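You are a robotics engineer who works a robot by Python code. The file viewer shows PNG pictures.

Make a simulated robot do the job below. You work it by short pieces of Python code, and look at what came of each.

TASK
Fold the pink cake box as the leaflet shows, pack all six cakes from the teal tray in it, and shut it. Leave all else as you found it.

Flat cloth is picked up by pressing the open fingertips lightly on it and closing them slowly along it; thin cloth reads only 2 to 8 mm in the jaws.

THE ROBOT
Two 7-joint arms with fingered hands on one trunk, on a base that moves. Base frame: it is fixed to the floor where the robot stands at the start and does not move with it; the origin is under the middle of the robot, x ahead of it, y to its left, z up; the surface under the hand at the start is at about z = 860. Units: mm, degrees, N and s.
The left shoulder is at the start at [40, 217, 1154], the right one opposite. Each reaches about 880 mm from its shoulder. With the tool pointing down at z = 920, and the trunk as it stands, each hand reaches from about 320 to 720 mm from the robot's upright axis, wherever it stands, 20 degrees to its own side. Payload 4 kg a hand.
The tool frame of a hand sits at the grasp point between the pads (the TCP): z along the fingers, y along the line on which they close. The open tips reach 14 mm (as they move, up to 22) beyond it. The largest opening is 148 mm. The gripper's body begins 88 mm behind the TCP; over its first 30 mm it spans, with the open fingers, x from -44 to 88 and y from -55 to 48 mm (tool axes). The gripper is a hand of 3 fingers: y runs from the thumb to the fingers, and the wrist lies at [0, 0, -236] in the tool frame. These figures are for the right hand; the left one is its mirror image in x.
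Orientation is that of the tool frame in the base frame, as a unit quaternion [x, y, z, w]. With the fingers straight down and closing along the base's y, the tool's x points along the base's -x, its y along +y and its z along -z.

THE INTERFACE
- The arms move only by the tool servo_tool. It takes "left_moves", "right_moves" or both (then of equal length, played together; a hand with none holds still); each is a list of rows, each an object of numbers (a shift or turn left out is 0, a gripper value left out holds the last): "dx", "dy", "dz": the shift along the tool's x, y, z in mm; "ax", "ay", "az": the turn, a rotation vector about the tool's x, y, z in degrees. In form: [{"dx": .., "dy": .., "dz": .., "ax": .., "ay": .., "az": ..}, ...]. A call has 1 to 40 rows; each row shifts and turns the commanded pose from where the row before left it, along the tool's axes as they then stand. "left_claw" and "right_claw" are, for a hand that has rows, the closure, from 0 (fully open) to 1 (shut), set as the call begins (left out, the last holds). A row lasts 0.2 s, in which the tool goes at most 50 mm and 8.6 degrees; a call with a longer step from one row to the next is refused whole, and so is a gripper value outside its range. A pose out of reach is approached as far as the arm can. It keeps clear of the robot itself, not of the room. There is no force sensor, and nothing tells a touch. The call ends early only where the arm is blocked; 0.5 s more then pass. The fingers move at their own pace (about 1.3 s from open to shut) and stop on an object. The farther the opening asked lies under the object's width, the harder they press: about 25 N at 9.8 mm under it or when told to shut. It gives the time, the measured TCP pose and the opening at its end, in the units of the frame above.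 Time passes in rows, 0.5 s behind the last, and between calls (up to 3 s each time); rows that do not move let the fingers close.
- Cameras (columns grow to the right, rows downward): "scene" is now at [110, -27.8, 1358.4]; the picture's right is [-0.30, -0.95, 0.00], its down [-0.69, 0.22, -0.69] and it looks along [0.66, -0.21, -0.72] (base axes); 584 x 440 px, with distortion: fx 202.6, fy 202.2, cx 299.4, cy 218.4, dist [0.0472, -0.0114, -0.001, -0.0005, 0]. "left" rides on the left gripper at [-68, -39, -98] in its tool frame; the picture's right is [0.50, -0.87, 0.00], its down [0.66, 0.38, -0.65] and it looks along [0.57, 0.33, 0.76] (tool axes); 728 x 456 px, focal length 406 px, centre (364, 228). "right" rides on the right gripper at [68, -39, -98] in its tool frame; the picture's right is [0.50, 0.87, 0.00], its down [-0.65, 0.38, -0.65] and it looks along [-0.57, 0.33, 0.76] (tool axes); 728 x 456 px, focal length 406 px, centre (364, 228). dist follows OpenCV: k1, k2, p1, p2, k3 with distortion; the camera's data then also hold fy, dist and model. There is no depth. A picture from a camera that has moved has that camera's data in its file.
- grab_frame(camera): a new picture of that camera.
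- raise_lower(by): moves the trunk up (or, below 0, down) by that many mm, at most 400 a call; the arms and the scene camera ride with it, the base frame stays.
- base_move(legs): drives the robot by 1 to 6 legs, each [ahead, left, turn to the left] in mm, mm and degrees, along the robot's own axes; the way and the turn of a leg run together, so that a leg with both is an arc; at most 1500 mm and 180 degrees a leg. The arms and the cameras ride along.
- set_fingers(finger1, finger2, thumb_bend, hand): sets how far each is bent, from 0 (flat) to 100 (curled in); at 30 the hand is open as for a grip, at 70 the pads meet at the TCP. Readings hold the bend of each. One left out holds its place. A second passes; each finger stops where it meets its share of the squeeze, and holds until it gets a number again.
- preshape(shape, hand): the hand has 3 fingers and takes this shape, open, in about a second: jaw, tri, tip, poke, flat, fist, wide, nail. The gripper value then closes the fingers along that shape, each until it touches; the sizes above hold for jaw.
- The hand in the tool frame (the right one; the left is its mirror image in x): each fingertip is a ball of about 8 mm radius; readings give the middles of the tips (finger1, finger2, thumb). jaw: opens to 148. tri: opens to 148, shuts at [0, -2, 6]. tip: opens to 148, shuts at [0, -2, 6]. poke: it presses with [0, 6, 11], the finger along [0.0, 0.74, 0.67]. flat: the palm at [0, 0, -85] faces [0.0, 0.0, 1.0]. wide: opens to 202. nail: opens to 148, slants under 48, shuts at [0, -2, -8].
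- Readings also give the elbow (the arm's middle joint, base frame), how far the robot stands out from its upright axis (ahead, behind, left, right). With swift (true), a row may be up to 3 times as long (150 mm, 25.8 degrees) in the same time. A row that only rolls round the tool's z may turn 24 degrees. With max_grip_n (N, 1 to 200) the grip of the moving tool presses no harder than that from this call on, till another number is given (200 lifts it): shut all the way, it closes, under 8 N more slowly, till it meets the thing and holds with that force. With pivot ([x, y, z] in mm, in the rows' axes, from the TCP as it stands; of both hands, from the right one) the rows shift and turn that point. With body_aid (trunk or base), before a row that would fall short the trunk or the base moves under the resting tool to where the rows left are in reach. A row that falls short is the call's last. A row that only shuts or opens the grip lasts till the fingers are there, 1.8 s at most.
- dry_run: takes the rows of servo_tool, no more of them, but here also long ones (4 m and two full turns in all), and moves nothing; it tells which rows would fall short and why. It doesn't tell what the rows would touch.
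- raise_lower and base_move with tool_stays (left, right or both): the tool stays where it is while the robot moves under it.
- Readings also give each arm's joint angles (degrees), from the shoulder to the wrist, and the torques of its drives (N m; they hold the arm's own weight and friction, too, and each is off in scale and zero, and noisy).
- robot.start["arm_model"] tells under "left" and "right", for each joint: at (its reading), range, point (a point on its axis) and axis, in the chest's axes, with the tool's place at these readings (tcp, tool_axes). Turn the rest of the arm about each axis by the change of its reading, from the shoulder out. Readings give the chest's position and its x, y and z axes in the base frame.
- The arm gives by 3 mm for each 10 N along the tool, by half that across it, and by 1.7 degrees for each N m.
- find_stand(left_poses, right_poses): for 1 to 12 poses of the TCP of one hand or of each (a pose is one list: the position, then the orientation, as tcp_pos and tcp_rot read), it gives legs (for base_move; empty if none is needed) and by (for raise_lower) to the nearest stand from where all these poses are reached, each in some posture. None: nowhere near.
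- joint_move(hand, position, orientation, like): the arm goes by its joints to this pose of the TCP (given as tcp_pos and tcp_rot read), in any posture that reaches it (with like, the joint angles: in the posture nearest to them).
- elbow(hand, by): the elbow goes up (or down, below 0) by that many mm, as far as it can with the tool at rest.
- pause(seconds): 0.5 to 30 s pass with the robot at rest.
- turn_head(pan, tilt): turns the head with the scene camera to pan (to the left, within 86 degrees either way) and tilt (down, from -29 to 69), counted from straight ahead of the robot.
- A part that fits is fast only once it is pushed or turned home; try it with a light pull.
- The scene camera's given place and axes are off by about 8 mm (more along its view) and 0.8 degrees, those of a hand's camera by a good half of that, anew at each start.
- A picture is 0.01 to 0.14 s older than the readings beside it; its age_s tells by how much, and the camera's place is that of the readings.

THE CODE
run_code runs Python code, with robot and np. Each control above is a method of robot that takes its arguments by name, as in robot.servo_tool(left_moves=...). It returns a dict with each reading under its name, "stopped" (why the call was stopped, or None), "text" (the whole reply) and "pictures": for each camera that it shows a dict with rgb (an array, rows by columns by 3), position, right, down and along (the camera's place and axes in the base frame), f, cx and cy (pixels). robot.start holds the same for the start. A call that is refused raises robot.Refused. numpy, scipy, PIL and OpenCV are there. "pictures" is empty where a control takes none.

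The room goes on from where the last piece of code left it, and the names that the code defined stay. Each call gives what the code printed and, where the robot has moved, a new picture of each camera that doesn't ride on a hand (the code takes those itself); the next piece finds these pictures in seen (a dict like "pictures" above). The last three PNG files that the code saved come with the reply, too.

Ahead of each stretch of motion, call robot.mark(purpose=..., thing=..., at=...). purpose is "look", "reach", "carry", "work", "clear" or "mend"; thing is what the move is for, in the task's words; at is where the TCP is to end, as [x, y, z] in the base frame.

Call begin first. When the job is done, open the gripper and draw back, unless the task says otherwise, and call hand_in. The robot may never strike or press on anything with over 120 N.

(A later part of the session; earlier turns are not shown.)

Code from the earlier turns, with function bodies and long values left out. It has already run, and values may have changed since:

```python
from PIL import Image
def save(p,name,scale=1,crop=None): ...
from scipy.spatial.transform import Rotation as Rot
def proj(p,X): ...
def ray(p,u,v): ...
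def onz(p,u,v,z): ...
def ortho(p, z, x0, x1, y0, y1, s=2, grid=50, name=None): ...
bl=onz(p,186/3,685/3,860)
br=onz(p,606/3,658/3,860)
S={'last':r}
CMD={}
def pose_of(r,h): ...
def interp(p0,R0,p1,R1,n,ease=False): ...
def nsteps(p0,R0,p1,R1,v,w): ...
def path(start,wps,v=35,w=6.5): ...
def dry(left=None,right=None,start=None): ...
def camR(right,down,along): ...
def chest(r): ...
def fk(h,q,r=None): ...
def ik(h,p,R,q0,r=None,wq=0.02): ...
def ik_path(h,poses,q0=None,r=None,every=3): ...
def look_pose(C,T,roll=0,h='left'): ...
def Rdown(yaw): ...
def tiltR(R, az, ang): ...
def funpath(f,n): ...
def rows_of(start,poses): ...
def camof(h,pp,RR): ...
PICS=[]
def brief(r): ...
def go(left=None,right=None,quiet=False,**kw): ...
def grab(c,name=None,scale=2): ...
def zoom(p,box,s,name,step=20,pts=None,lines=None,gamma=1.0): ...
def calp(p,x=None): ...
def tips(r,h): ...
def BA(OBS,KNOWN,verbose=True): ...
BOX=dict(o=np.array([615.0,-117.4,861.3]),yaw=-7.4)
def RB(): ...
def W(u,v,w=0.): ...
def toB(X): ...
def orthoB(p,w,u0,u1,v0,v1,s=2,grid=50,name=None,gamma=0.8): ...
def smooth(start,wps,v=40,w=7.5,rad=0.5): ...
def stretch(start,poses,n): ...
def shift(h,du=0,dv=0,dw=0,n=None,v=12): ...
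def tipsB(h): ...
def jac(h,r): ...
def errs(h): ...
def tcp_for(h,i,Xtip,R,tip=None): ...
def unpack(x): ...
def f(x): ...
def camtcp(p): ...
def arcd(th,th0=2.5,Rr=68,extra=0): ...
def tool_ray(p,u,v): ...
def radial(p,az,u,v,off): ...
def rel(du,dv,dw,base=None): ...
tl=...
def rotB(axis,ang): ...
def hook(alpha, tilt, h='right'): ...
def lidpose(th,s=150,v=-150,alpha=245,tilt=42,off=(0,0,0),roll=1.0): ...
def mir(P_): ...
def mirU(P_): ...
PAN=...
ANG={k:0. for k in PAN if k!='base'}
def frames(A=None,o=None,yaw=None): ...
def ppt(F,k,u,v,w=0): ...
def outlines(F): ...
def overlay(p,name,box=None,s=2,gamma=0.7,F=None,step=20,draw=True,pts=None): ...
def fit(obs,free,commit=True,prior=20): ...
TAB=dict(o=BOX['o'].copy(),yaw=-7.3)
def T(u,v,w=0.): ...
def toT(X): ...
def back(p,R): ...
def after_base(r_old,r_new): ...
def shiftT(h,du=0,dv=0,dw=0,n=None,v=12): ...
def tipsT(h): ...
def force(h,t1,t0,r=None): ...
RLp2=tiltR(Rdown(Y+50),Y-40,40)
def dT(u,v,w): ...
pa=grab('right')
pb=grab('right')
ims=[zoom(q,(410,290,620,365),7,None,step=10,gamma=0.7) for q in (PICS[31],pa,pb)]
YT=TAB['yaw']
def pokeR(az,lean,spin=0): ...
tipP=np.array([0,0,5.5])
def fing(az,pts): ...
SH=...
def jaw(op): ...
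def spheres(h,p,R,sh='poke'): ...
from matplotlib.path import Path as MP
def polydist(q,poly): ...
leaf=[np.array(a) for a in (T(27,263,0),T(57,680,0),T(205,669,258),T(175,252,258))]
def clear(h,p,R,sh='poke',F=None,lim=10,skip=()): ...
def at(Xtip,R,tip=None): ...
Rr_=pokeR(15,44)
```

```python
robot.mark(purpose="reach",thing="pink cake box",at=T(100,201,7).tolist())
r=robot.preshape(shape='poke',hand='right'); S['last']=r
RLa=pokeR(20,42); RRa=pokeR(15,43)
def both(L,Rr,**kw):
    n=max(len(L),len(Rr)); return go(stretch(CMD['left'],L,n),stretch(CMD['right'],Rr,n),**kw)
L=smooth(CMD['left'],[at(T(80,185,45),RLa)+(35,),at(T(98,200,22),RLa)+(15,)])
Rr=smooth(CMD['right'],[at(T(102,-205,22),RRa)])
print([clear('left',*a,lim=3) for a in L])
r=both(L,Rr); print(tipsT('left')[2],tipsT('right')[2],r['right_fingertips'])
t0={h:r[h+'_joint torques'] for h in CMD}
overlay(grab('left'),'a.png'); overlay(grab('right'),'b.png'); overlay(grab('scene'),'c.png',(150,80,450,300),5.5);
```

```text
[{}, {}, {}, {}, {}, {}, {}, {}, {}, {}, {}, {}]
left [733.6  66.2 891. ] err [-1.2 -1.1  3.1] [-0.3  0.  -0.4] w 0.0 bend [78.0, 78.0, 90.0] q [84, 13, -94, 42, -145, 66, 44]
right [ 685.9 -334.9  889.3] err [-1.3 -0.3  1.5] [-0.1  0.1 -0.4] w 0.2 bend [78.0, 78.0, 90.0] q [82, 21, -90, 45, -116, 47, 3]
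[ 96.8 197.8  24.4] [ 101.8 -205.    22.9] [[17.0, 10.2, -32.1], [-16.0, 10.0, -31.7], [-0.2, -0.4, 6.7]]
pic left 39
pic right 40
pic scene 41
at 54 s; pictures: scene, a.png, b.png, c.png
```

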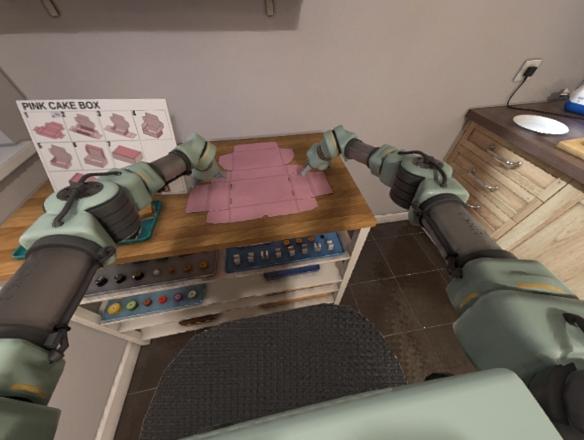

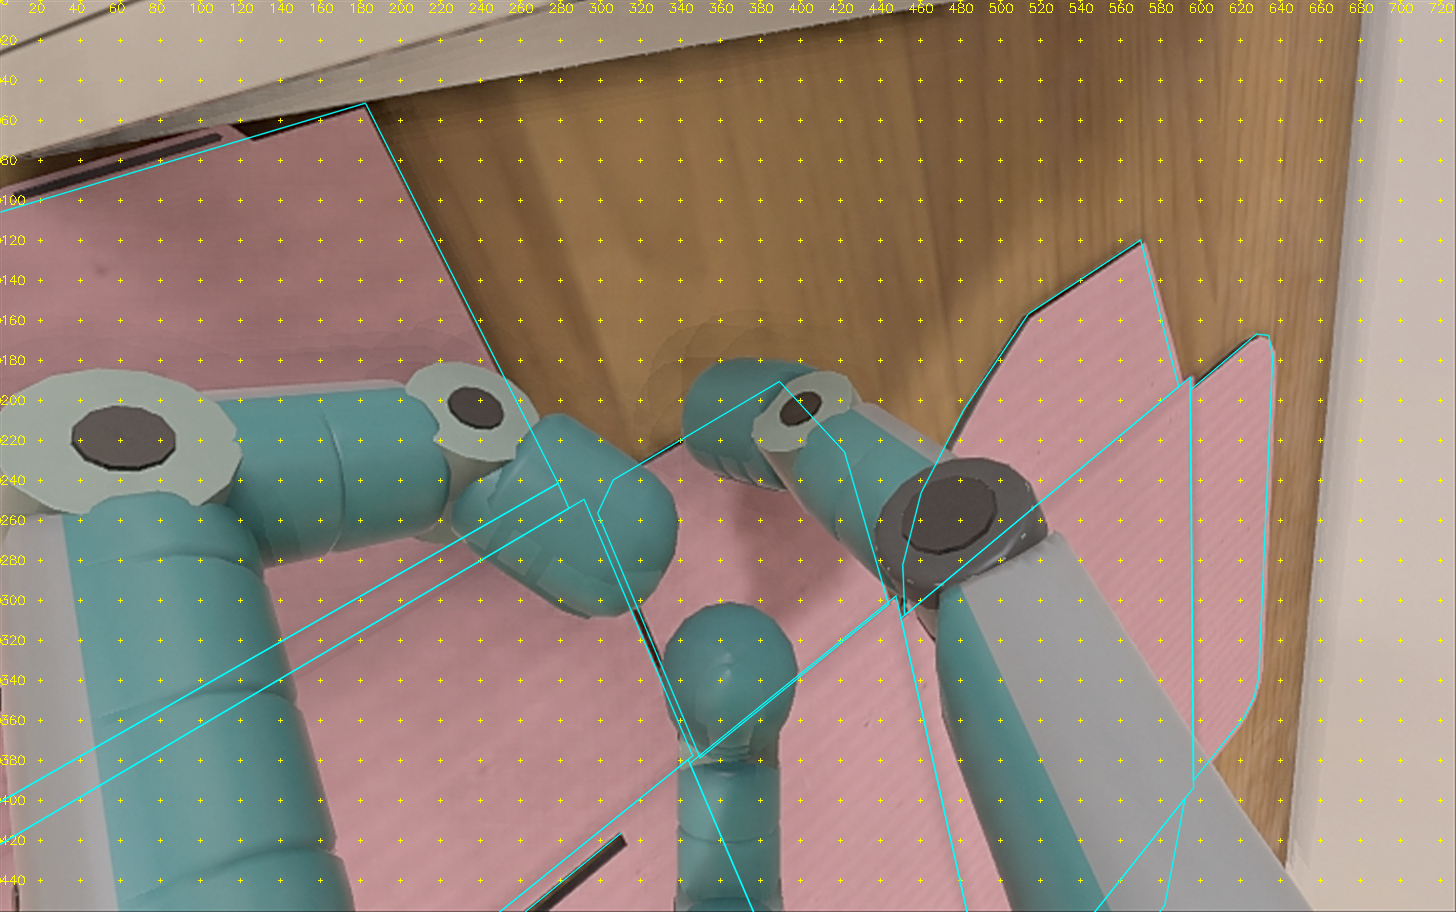

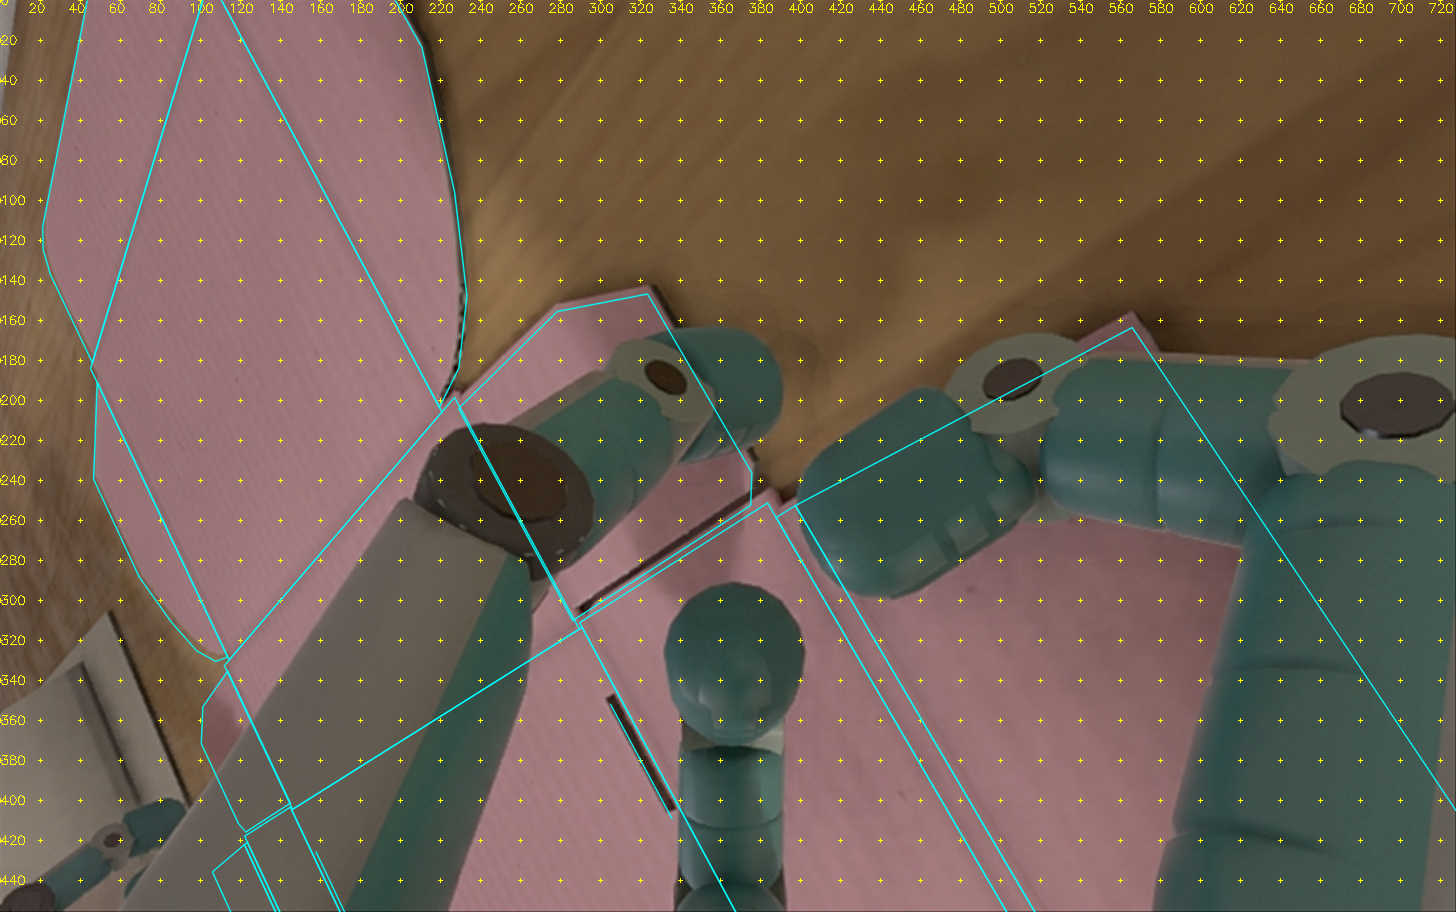

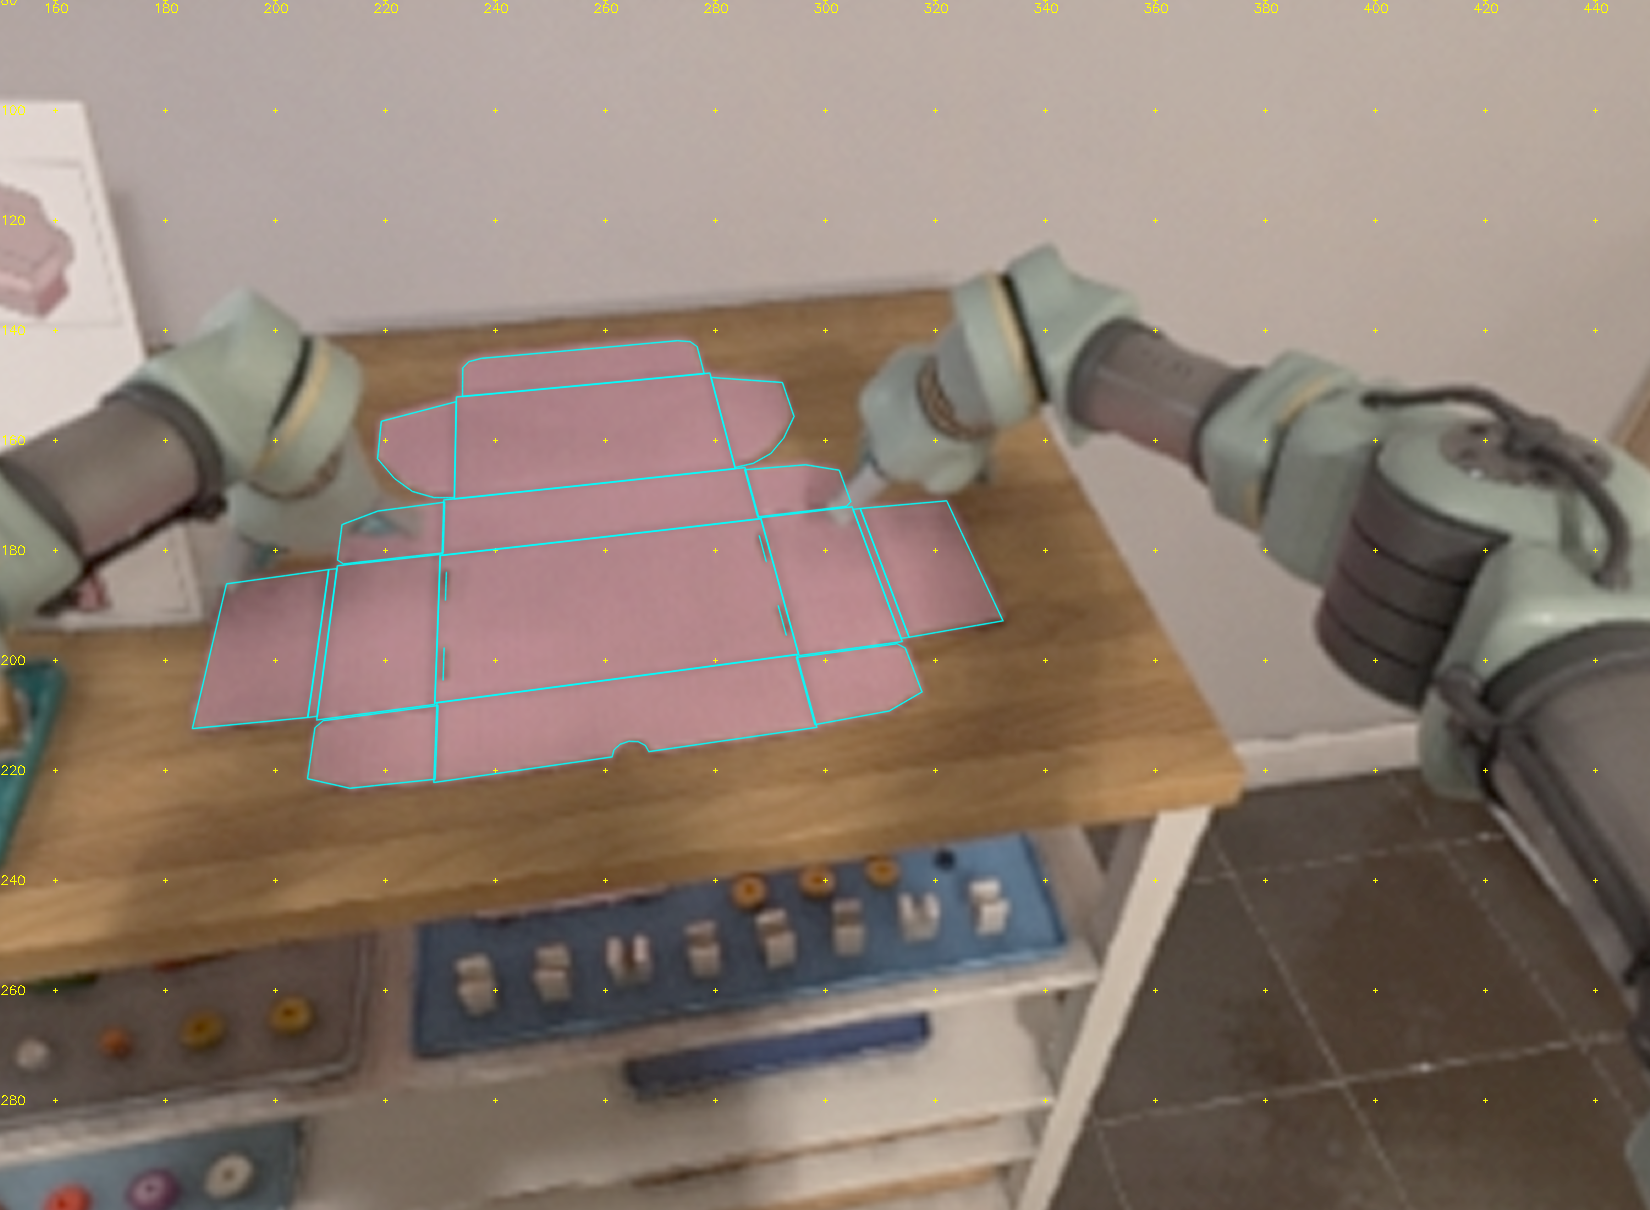

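```python
L=[at(T(97,203,12),RLa),at(T(96,203,3),RLa),at(T(93,203,0.3),RLa),at(T(84,202,0.3),RLa),at(T(72,200,0.4),RLa),at(T(56,197,0.6),pokeR(17,42)),at(T(40,194,0.7),pokeR(13,42)),at(T(28,192,0.8),pokeR(10,42))]
Rr=[at(T(101,-205,12),RRa),at(T(100,-205,4),RRa),at(T(97,-205,1.5),RRa),at(T(86,-206,1.5),RRa),at(T(73,-207,1.5),RRa),at(T(56,-209,1.5),RRa),at(T(40,-211,1.5),RRa),at(T(28,-213,1.5),RRa)]
robot.mark(purpose="work",thing="pink cake box",at=L[-1][0].tolist())
r=go(L,Rr); print(tipsT('left')[2],tipsT('right')[2],[force(h,r[h+'_joint torques'],t0[h]) for h in CMD])
BOX['o']=T(-51,-8,0); BOX['yaw']=YT
overlay(grab('left'),'a.png'); overlay(grab('right'),'b.png'); overlay(grab('scene'),'c.png',(150,80,450,300),5.5);
```

```text
left [662.   67.6 872.2] err [-2.3 -1.3  5.5] [-0.1 -0.6 -0.1] w 0.0 bend [78.0, 78.0, 90.0] q [85, 28, -101, 76, -153, 68, 57]
right [ 611.  -334.2  870.8] err [-1.8 -1.1  3.5] [ 0.  -0.2 -0.2] w 0.2 bend [78.0, 78.0, 89.0] q [81, 34, -93, 76, -136, 50, 28]
[ 26.2 190.5   5.6] [  27.8 -214.8    5.3] [array([4.1, 1.4, 1.8]), array([2.4, 1. , 5.5])]
pic left 42
pic right 43
pic scene 44
at 56 s; pictures: scene, a.png, b.png, c.png
```

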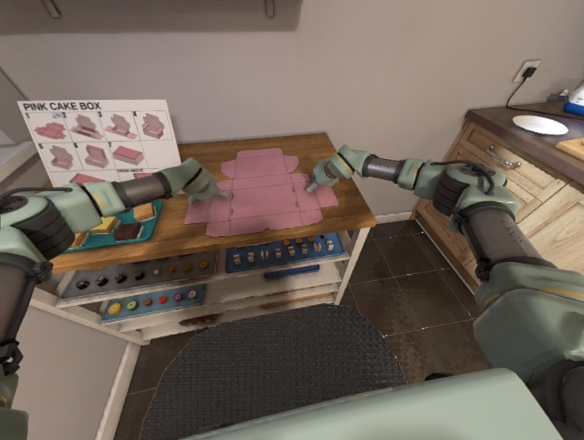

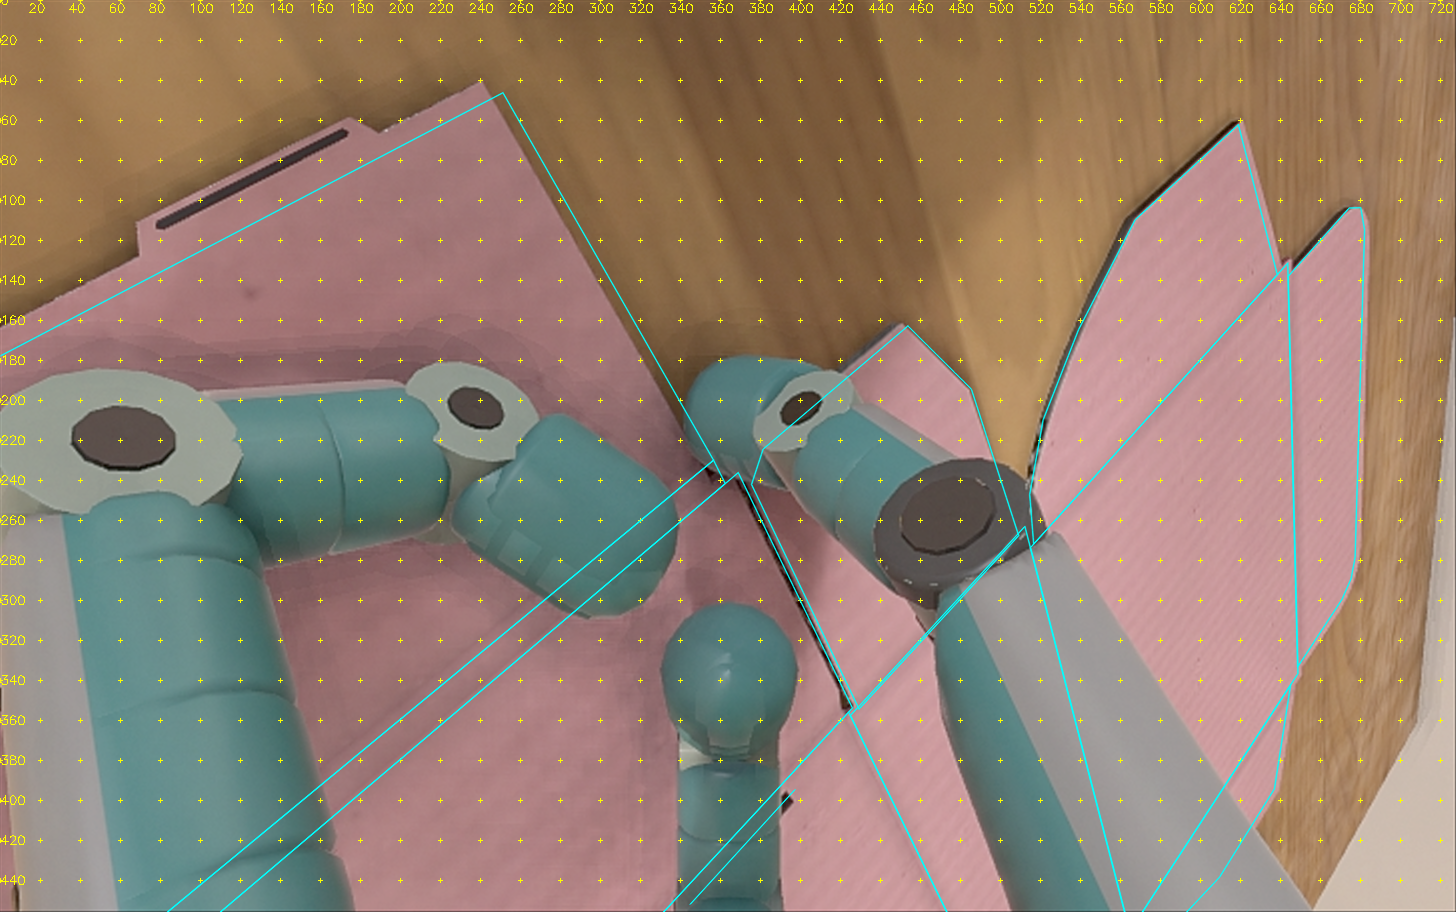

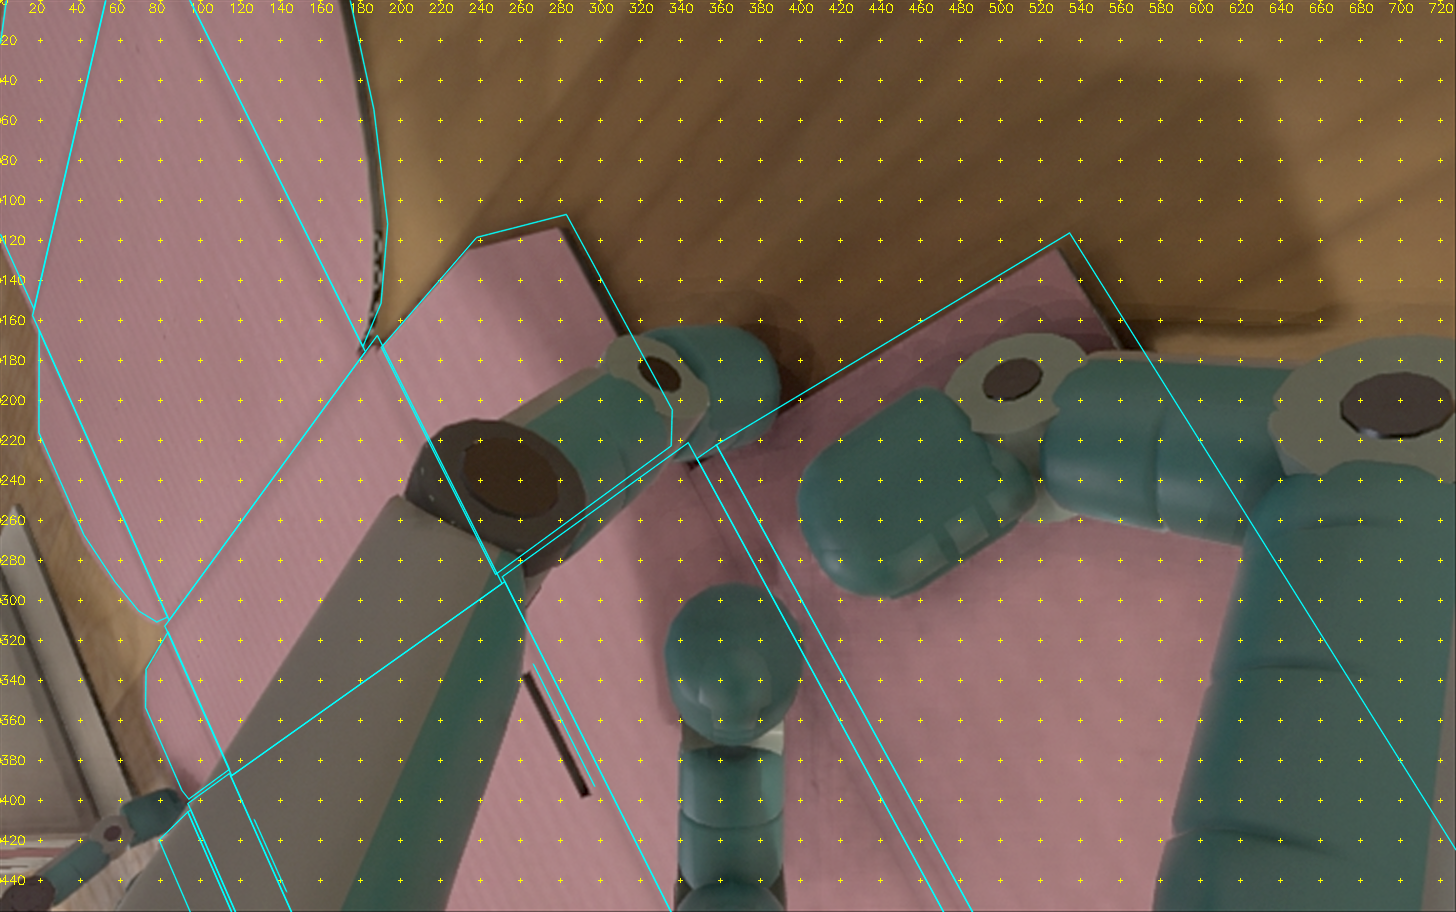

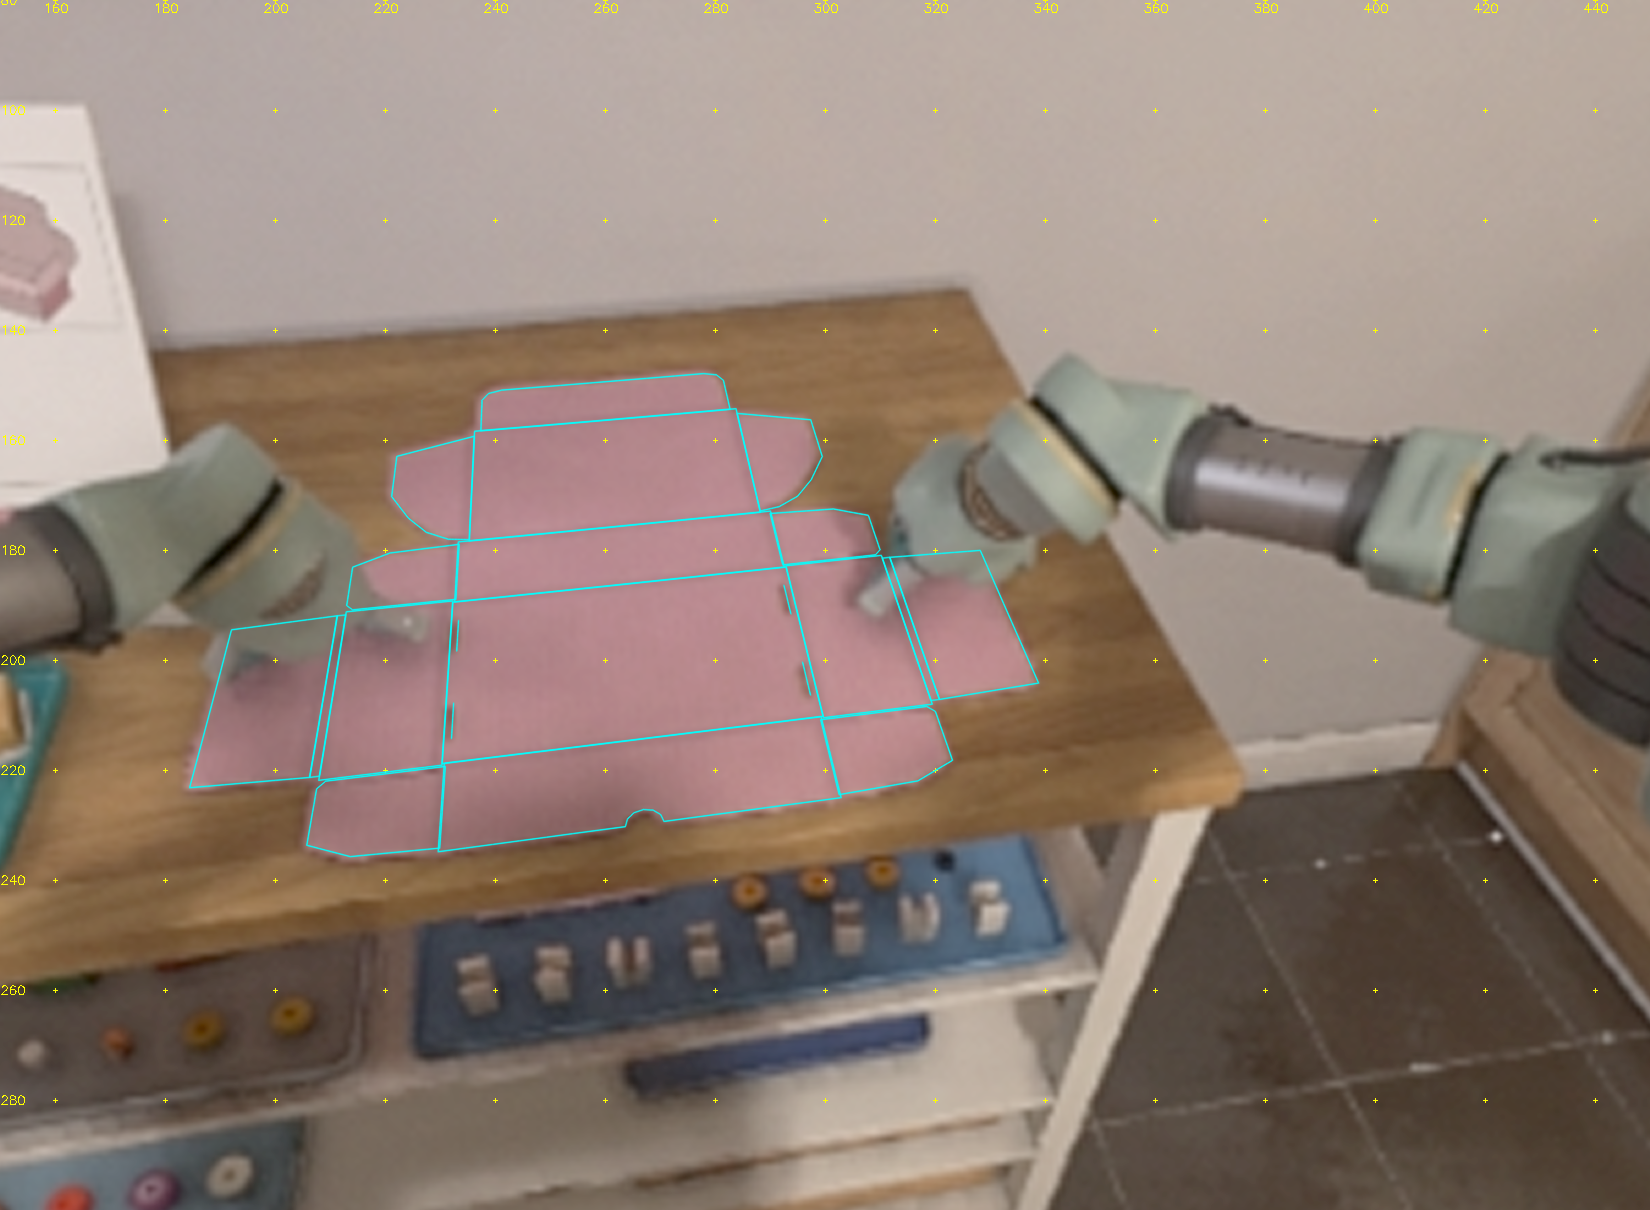

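```python
L=[];Rr=[]
n=9
for i in range(1,n+1):
    s=i/n; s=0.5*s+0.5*(0.5-0.5*np.cos(np.pi*s))
    L.append(at(T(28-133*s,192-28*s,0.8+1.2*s),pokeR(10-42*s,42-2*s)))
    Rr.append(at(T(28-133.5*s,-213-28*s,1.5+0.5*s),pokeR(15+25*s,43-2*s)))
ik_path('left',L,every=4); ik_path('right',Rr,every=4)
robot.mark(purpose="work",thing="pink cake box",at=L[-1][0].tolist())
r=go(L,Rr); print(tipsT('left')[2],tipsT('right')[2])
BOX['o']=T(-186,-34,0)
overlay(grab('left'),'a.png'); overlay(grab('right'),'b.png'); overlay(grab('scene'),'c.png',(150,100,450,320),5.5);
```

```text
0 [  84.   29. -101.   76. -151.   66.   55.] 0.0 [ 319.  273. 1112.]
4 [  85.   41. -102.   94. -145.   56.   43.] 0.0 [ 290.  342. 1119.]
8 [  87.   48. -105.  103. -133.   45.   27.] 0.0 [ 267.  381. 1129.]
0 [  80.   35.  -93.   75. -133.   48.   25.] 0.0 [ 202. -486. 1096.]
4 [  80.   46.  -95.   89. -124.   44.   12.] 0.0 [ 155. -537. 1104.]
8 [  81.   54.  -96.   97. -113.   42.   -3.] 0.0 [ 115. -569. 1112.]
left [526.5  59.8 871.6] err [-3.3 -0.7  3.6] [-0.3 -0.2  0.1] w 0.0 bend [78.0, 78.0, 90.0] q [87, 49, -104, 105, -134, 46, 28]
right [ 474.2 -344.7  872.7] err [-3.3  0.7  4.7] [ 0.3 -0.3 -0.4] w 0.2 bend [78.0, 78.0, 91.0] q [81, 55, -96, 100, -116, 43, 0]
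[-107.9  162.9    4.9] [-109.6 -240.6    6.1]
pic left 45
pic right 46
pic scene 47
at 59 s; pictures: scene, a.png, b.png, c.png
```

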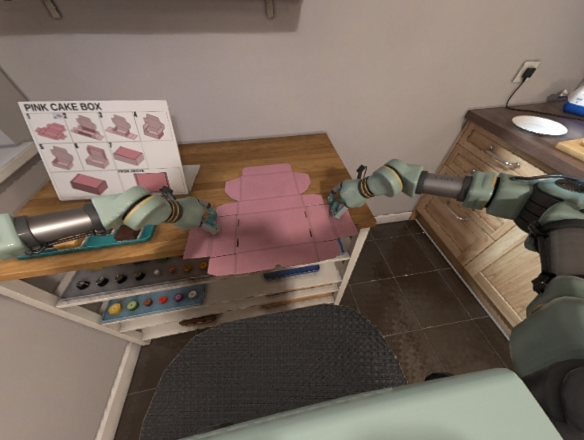

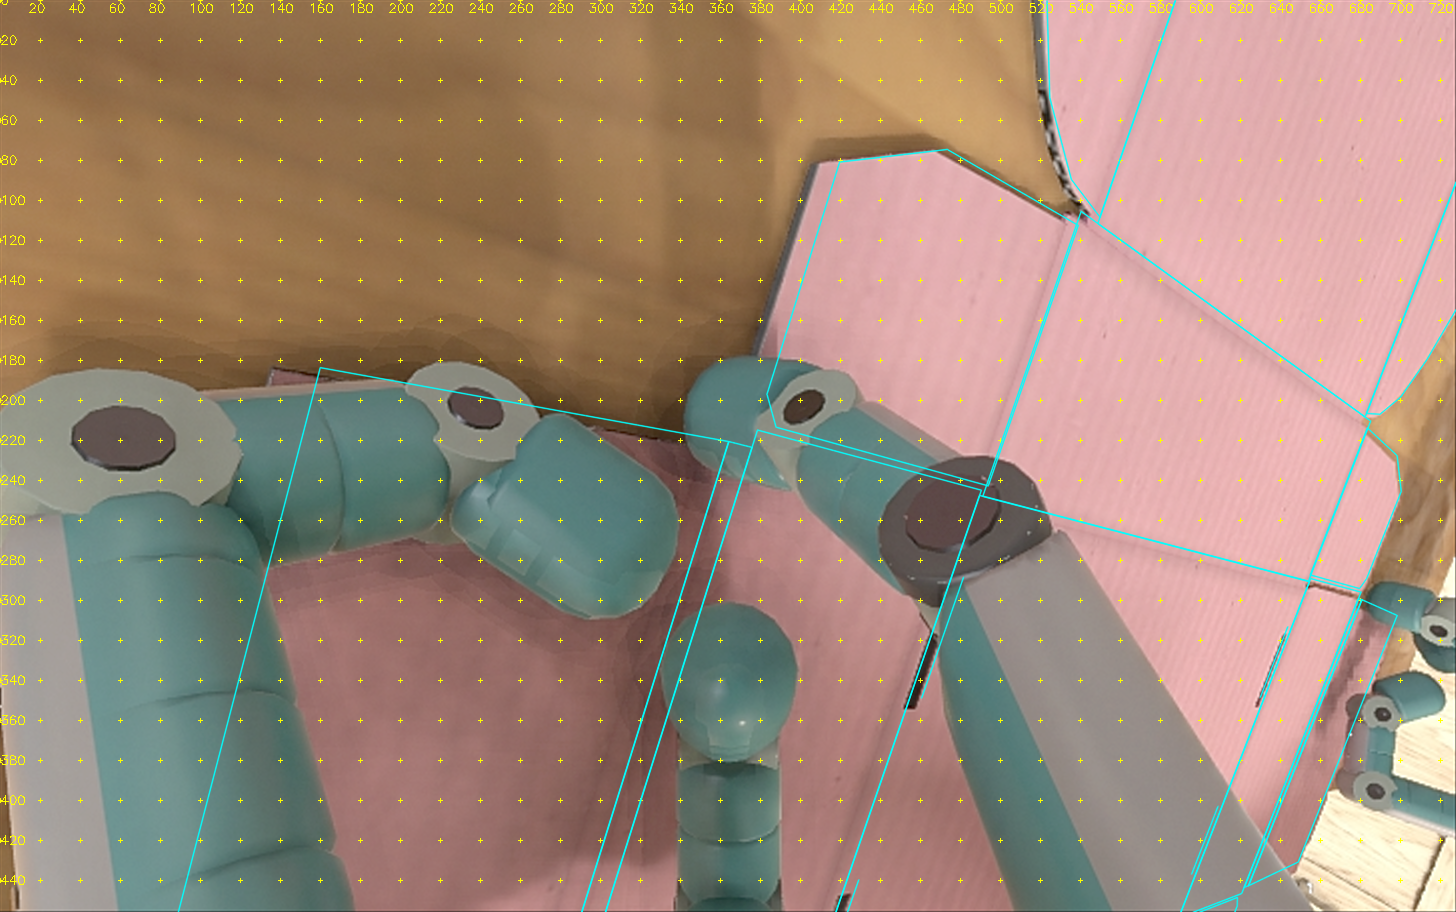

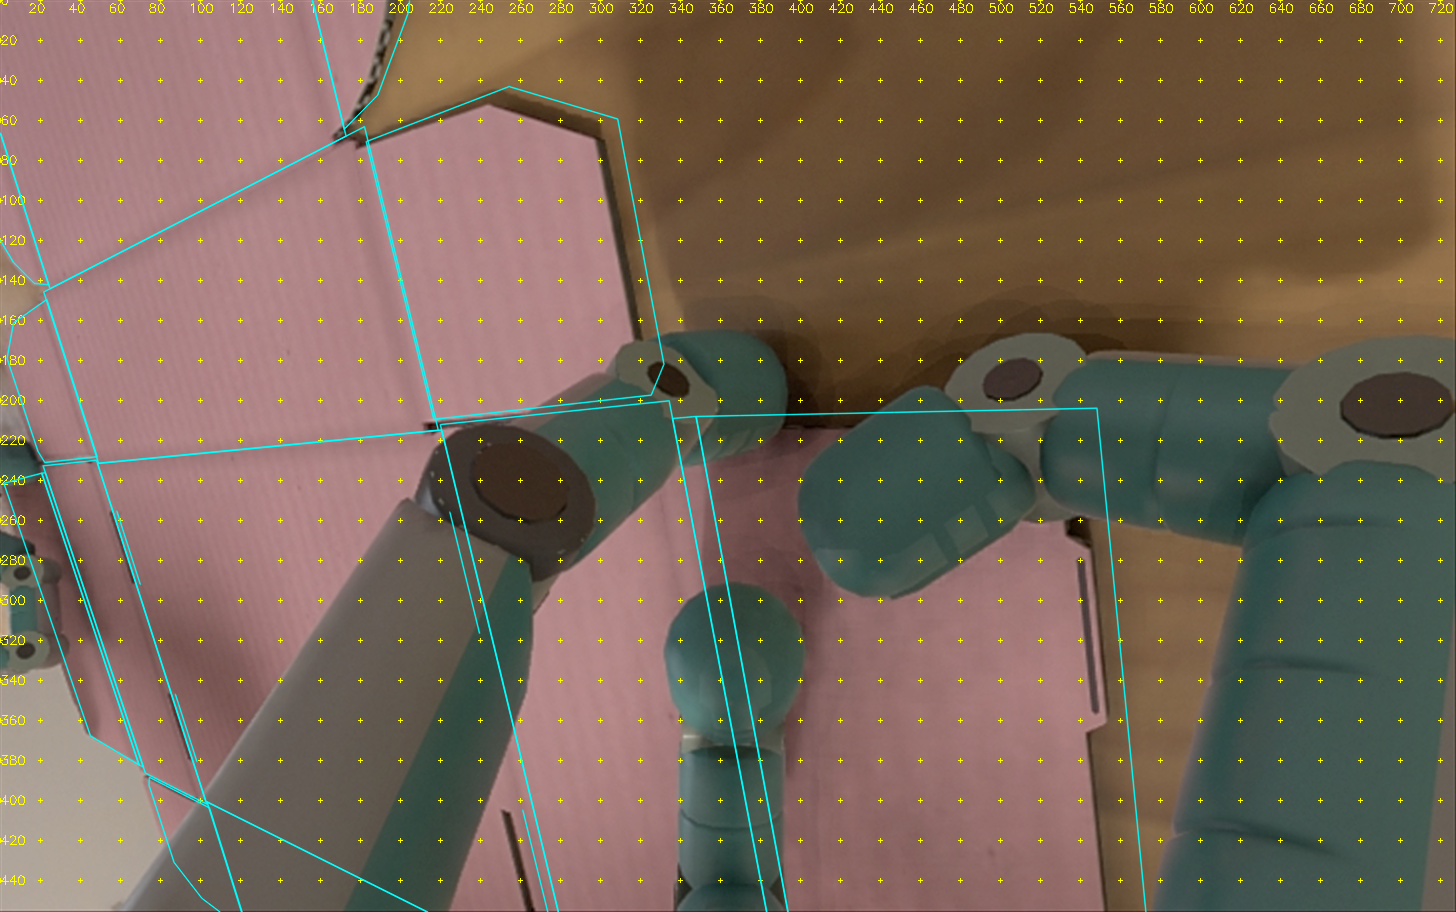

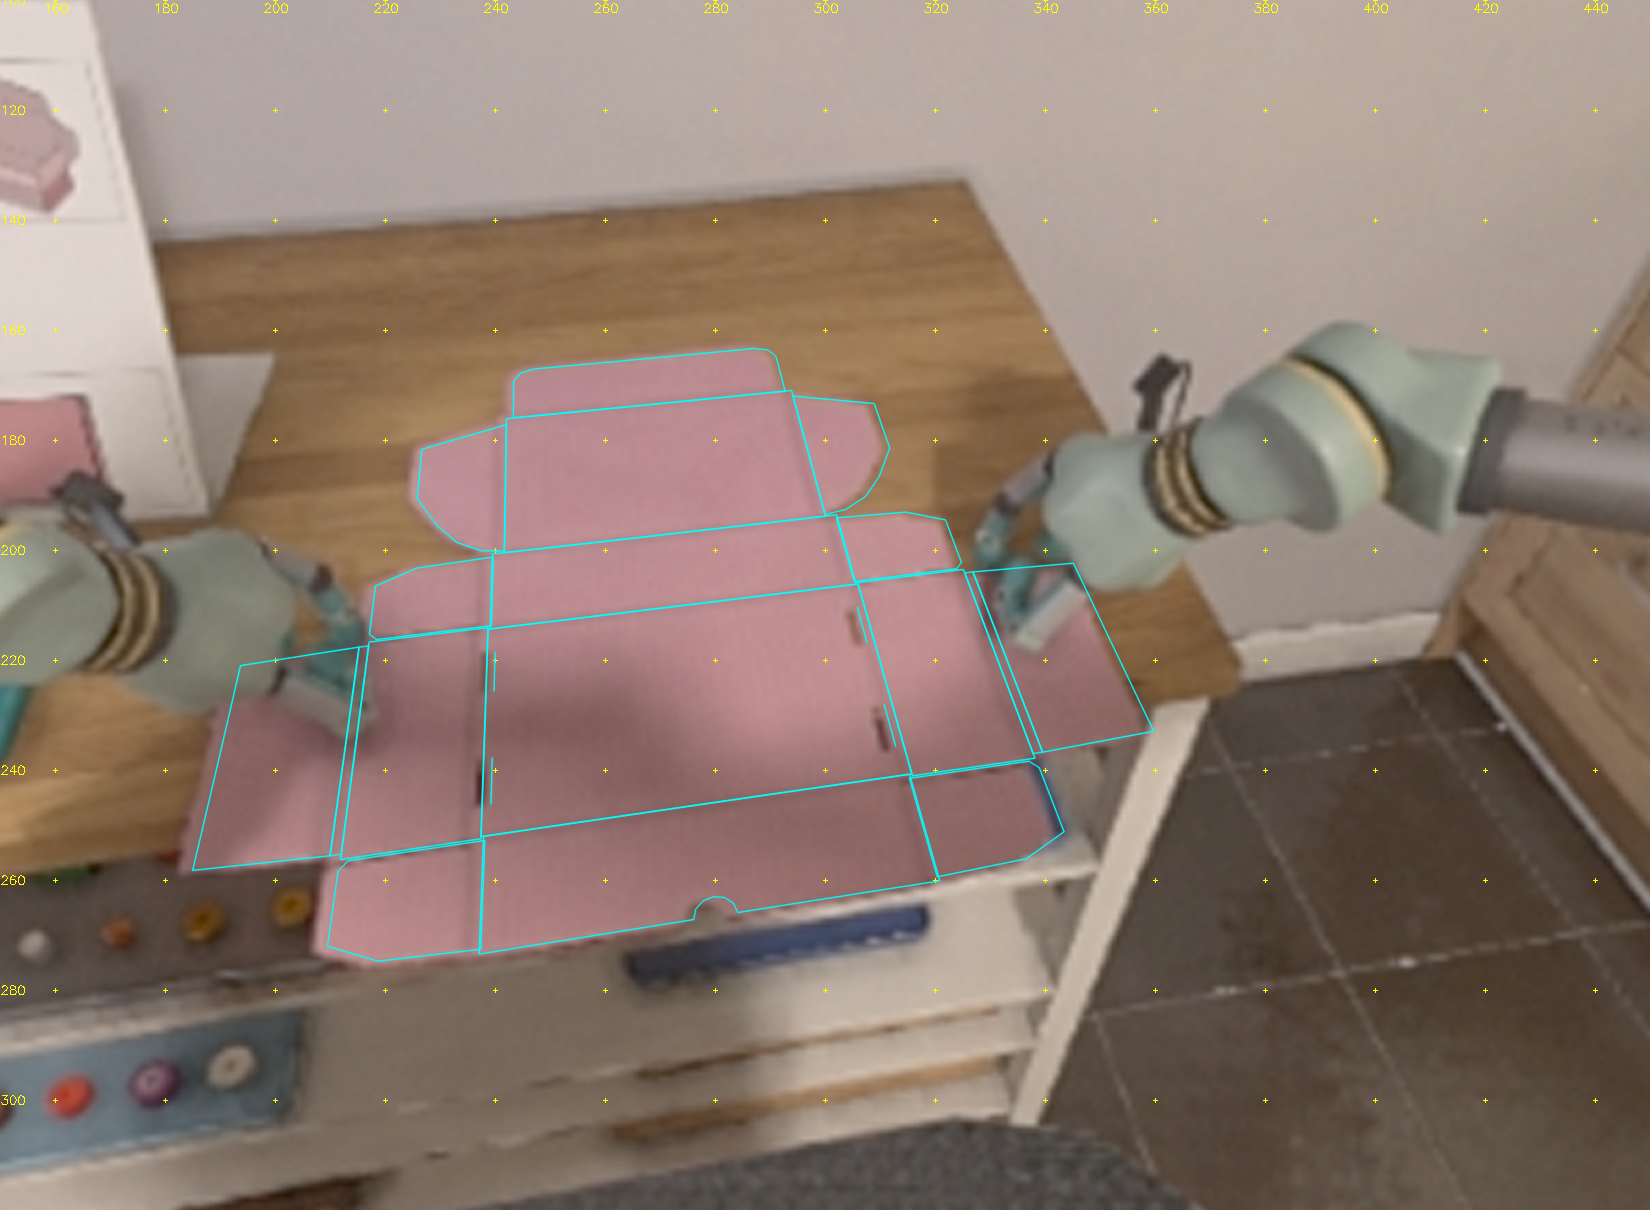

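```python
fit({45:dict(LBEa=(409,81),LBEb=(466.5,75.5),BR=(654,292),sLBf=(455,354),LIb=(136.5,184.5)),46:dict(RBEa=(298,70),RBEb=(244,52.5),lidR=(167,69),BR=(212,213),sRFb=(253,404.5))},['x','y','yaw']); print(toT(BOX['o']))
def seesaw(phi,A=None):
    A=dict(A or ANG); A['pitch']=phi; piv=T(-217,toT(BOX['o'])[1],-1.7)
    return frames(A,piv+rotB([0,1,0],-phi).apply(BOX['o']-piv))
tipN=np.array([26,15,-8.])
def lidhook(F,s=226,v=-150,alpha=245,tilt=42,out=0,gap=11.5,k='fR'):
    Rp=Rot.from_matrix(F[k][0]); R=Rp*RB().inv()*hook(alpha,tilt)
    return at(ppt(F,k,s+out*np.cos(np.radians(alpha)),v+out*np.sin(np.radians(alpha)),-gap),R,tipN)
F15=seesaw(15)
print('pre',clear('right',*lidhook(F15,out=75),'nail46',F15,lim=15),clear('right',*lidhook(F15,out=75),'nail46',lim=15))
print('in',clear('right',*lidhook(F15),'nail46',F15))
q=np.array(S['last']['right_joint angles'])
RLs=pokeR(-48,40); print(ik('left',*at(W(-60,0,0),RLs),S['last']['left_joint angles']),clear('left',*at(ppt(F15,'base',-60,0,8),RLs),F=F15))
for th,al in [(25,245),(45,252),(70,262),(90,270),(110,270)]:
    A=dict(ANG); A['B']=th; F=frames(A); ps=lidhook(F,alpha=al); q,e=ik('right',*ps,q)
    print(th,q.round(),round(e,1),toT(fk('right',q)[2][5]).round(),clear('right',*ps,'nail46',F),clear('left',*at(W(12,0,8),pokeR(-25,42)),F=F,skip=('base',)))
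print(ik('left',*at(W(12,0,8),pokeR(-25,42)),S['last']['left_joint angles']))
```

```text
res [-0.4, -0.5, -1.1, -0.8, -0.7, -1.0, -0.8, -0.8, -0.1, 0.3, 0.4, -0.8, 1.1, -0.4, 0.4, 1.6, 0.5, 0.6, 1.0, 0.3]
[ 426.  -122.7  861.8] -7.27 {'F': 0.3}
[-187.633593    -29.01388276    0.        ]
pre {} {}
in {'fR:f10': 1.3, 'fR:f11': 6.6}
(array([  82.2256427 ,   30.561871  , -102.76696658,  124.77162761,
       -158.3692886 ,   66.39753864,   43.64598952]), np.float64(0.01252268691831368)) {'base:th0': -0.1, 'F:th0': 9.1}
25 [ 75.  32. -75.  61. -90.  44. -11.] 0.0 [-101. -297.  201.] {'fR:f10': 1.3, 'fR:f11': 6.6} {'table:th0': 1.6}
45 [  70.   41.  -72.   82. -101.   29.   -6.] 0.0 [-160. -303.  203.] {'fR:f10': 1.3, 'fR:f11': 7.4} {'table:th0': 1.6}
70 [  56.   48.  -59.  101. -127.   21.   -5.] 0.0 [-234. -308.  185.] {'fR:f10': 1.3, 'fR:f11': 7.8} {'table:th0': 1.6}
90 [  40.   49.  -46.  111. -146.   15.  -11.] 0.0 [-290. -309.  150.] {'fR:f10': 1.3, 'fR:f11': 7.8} {'table:th0': 1.6}
110 [  22.   45.  -36.  113. -152.   -5.  -19.] 0.0 [-330. -309.   80.] {'fR:f10': 1.3, 'fR:f11': 7.8} {'lid:cam': 4.5, 'table:th0': 1.6}
(array([  92.97070954,   19.58381531, -114.37934679,  115.16493041,
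       -164.        ,   72.29948484,   72.21526733]), np.float64(0.06805437450467552))
at 59 s; pictures: none, as the robot has not moved
```

```python
robot.mark(purpose="reach",thing="pink cake box lid",at=lidhook(F15,out=75)[0].tolist())
pl,Rl_=CMD['left']; pr,Rr_=CMD['right']
L=smooth(CMD['left'],[(pl+dT(6,0,25),Rl_,15),at(W(-45,25,38),RLs),at(W(-60,0,14),RLs)+(14,)])
Rr=smooth(CMD['right'],[(pr+dT(8,-5,35),Rr_,18),lidhook(F15,out=85)])
r=both(L,Rr)
r=robot.preshape(shape='nail',hand='right'); S['last']=r
print(tipsT('right'))
# tip the blank: the contact goes round the table's edge
L=[at(W(-60,0,8),RLs),at(W(-60,0,3),RLs),at(W(-60,0,-1),RLs),at(W(-60,0,-3),RLs)]
robot.mark(purpose="work",thing="pink cake box",at=L[-1][0].tolist())
r=go(L,stretch(CMD['right'],[lidhook(F15,out=75)],4),right_claw=0.70)
print(tipsT('left')[2],tipsT('right'))
overlay(grab('left'),'a.png',F=F15); overlay(grab('right'),'b.png',F=F15); overlay(grab('scene'),'c.png',(150,100,450,320),5.5,F=F15);
```

```text
left [ 363.2 -111.7  880.9] err [-1.3  0.5  0.9] [-0.3  0.3 -0. ] w 0.0 bend [78.0, 78.0, 89.0] q [86, 31, -104, 127, -157, 66, 46]
right [ 588.5 -348.3  924.9] err [-3.1 -0.8  0.8] [ 0.   0.3 -0.6] w 0.2 bend [78.0, 78.0, 90.0] q [80, 40, -83, 62, -78, 54, -17]
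[[  -2.8 -274.5    8. ]
 [ -49.6 -169.    77.1]
 [  72.5 -228.6  109. ]]
left [ 363.6 -113.2  866.9] err [-0.9 -1.   3.9] [-0.3  0.  -0.1] w 0.0 bend [78.0, 78.0, 90.0] q [85, 30, -105, 126, -159, 65, 47]
right [ 595.4 -340.   925.9] err [-1.4 -1.   0.7] [-0.1  0.2 -0.5] w 65.9 bend [59.0, 57.0, 49.0] q [80, 39, -83, 61, -78, 53, -17]
[-2.482e+02 -3.020e+01  2.000e-01] [[   0.4 -249.    44.2]
 [ -17.1 -199.4   72.5]
 [  48.8 -221.6   86.9]]
pic left 48
pic right 49
pic scene 50
at 65 s; pictures: scene, a.png, b.png, c.png
```

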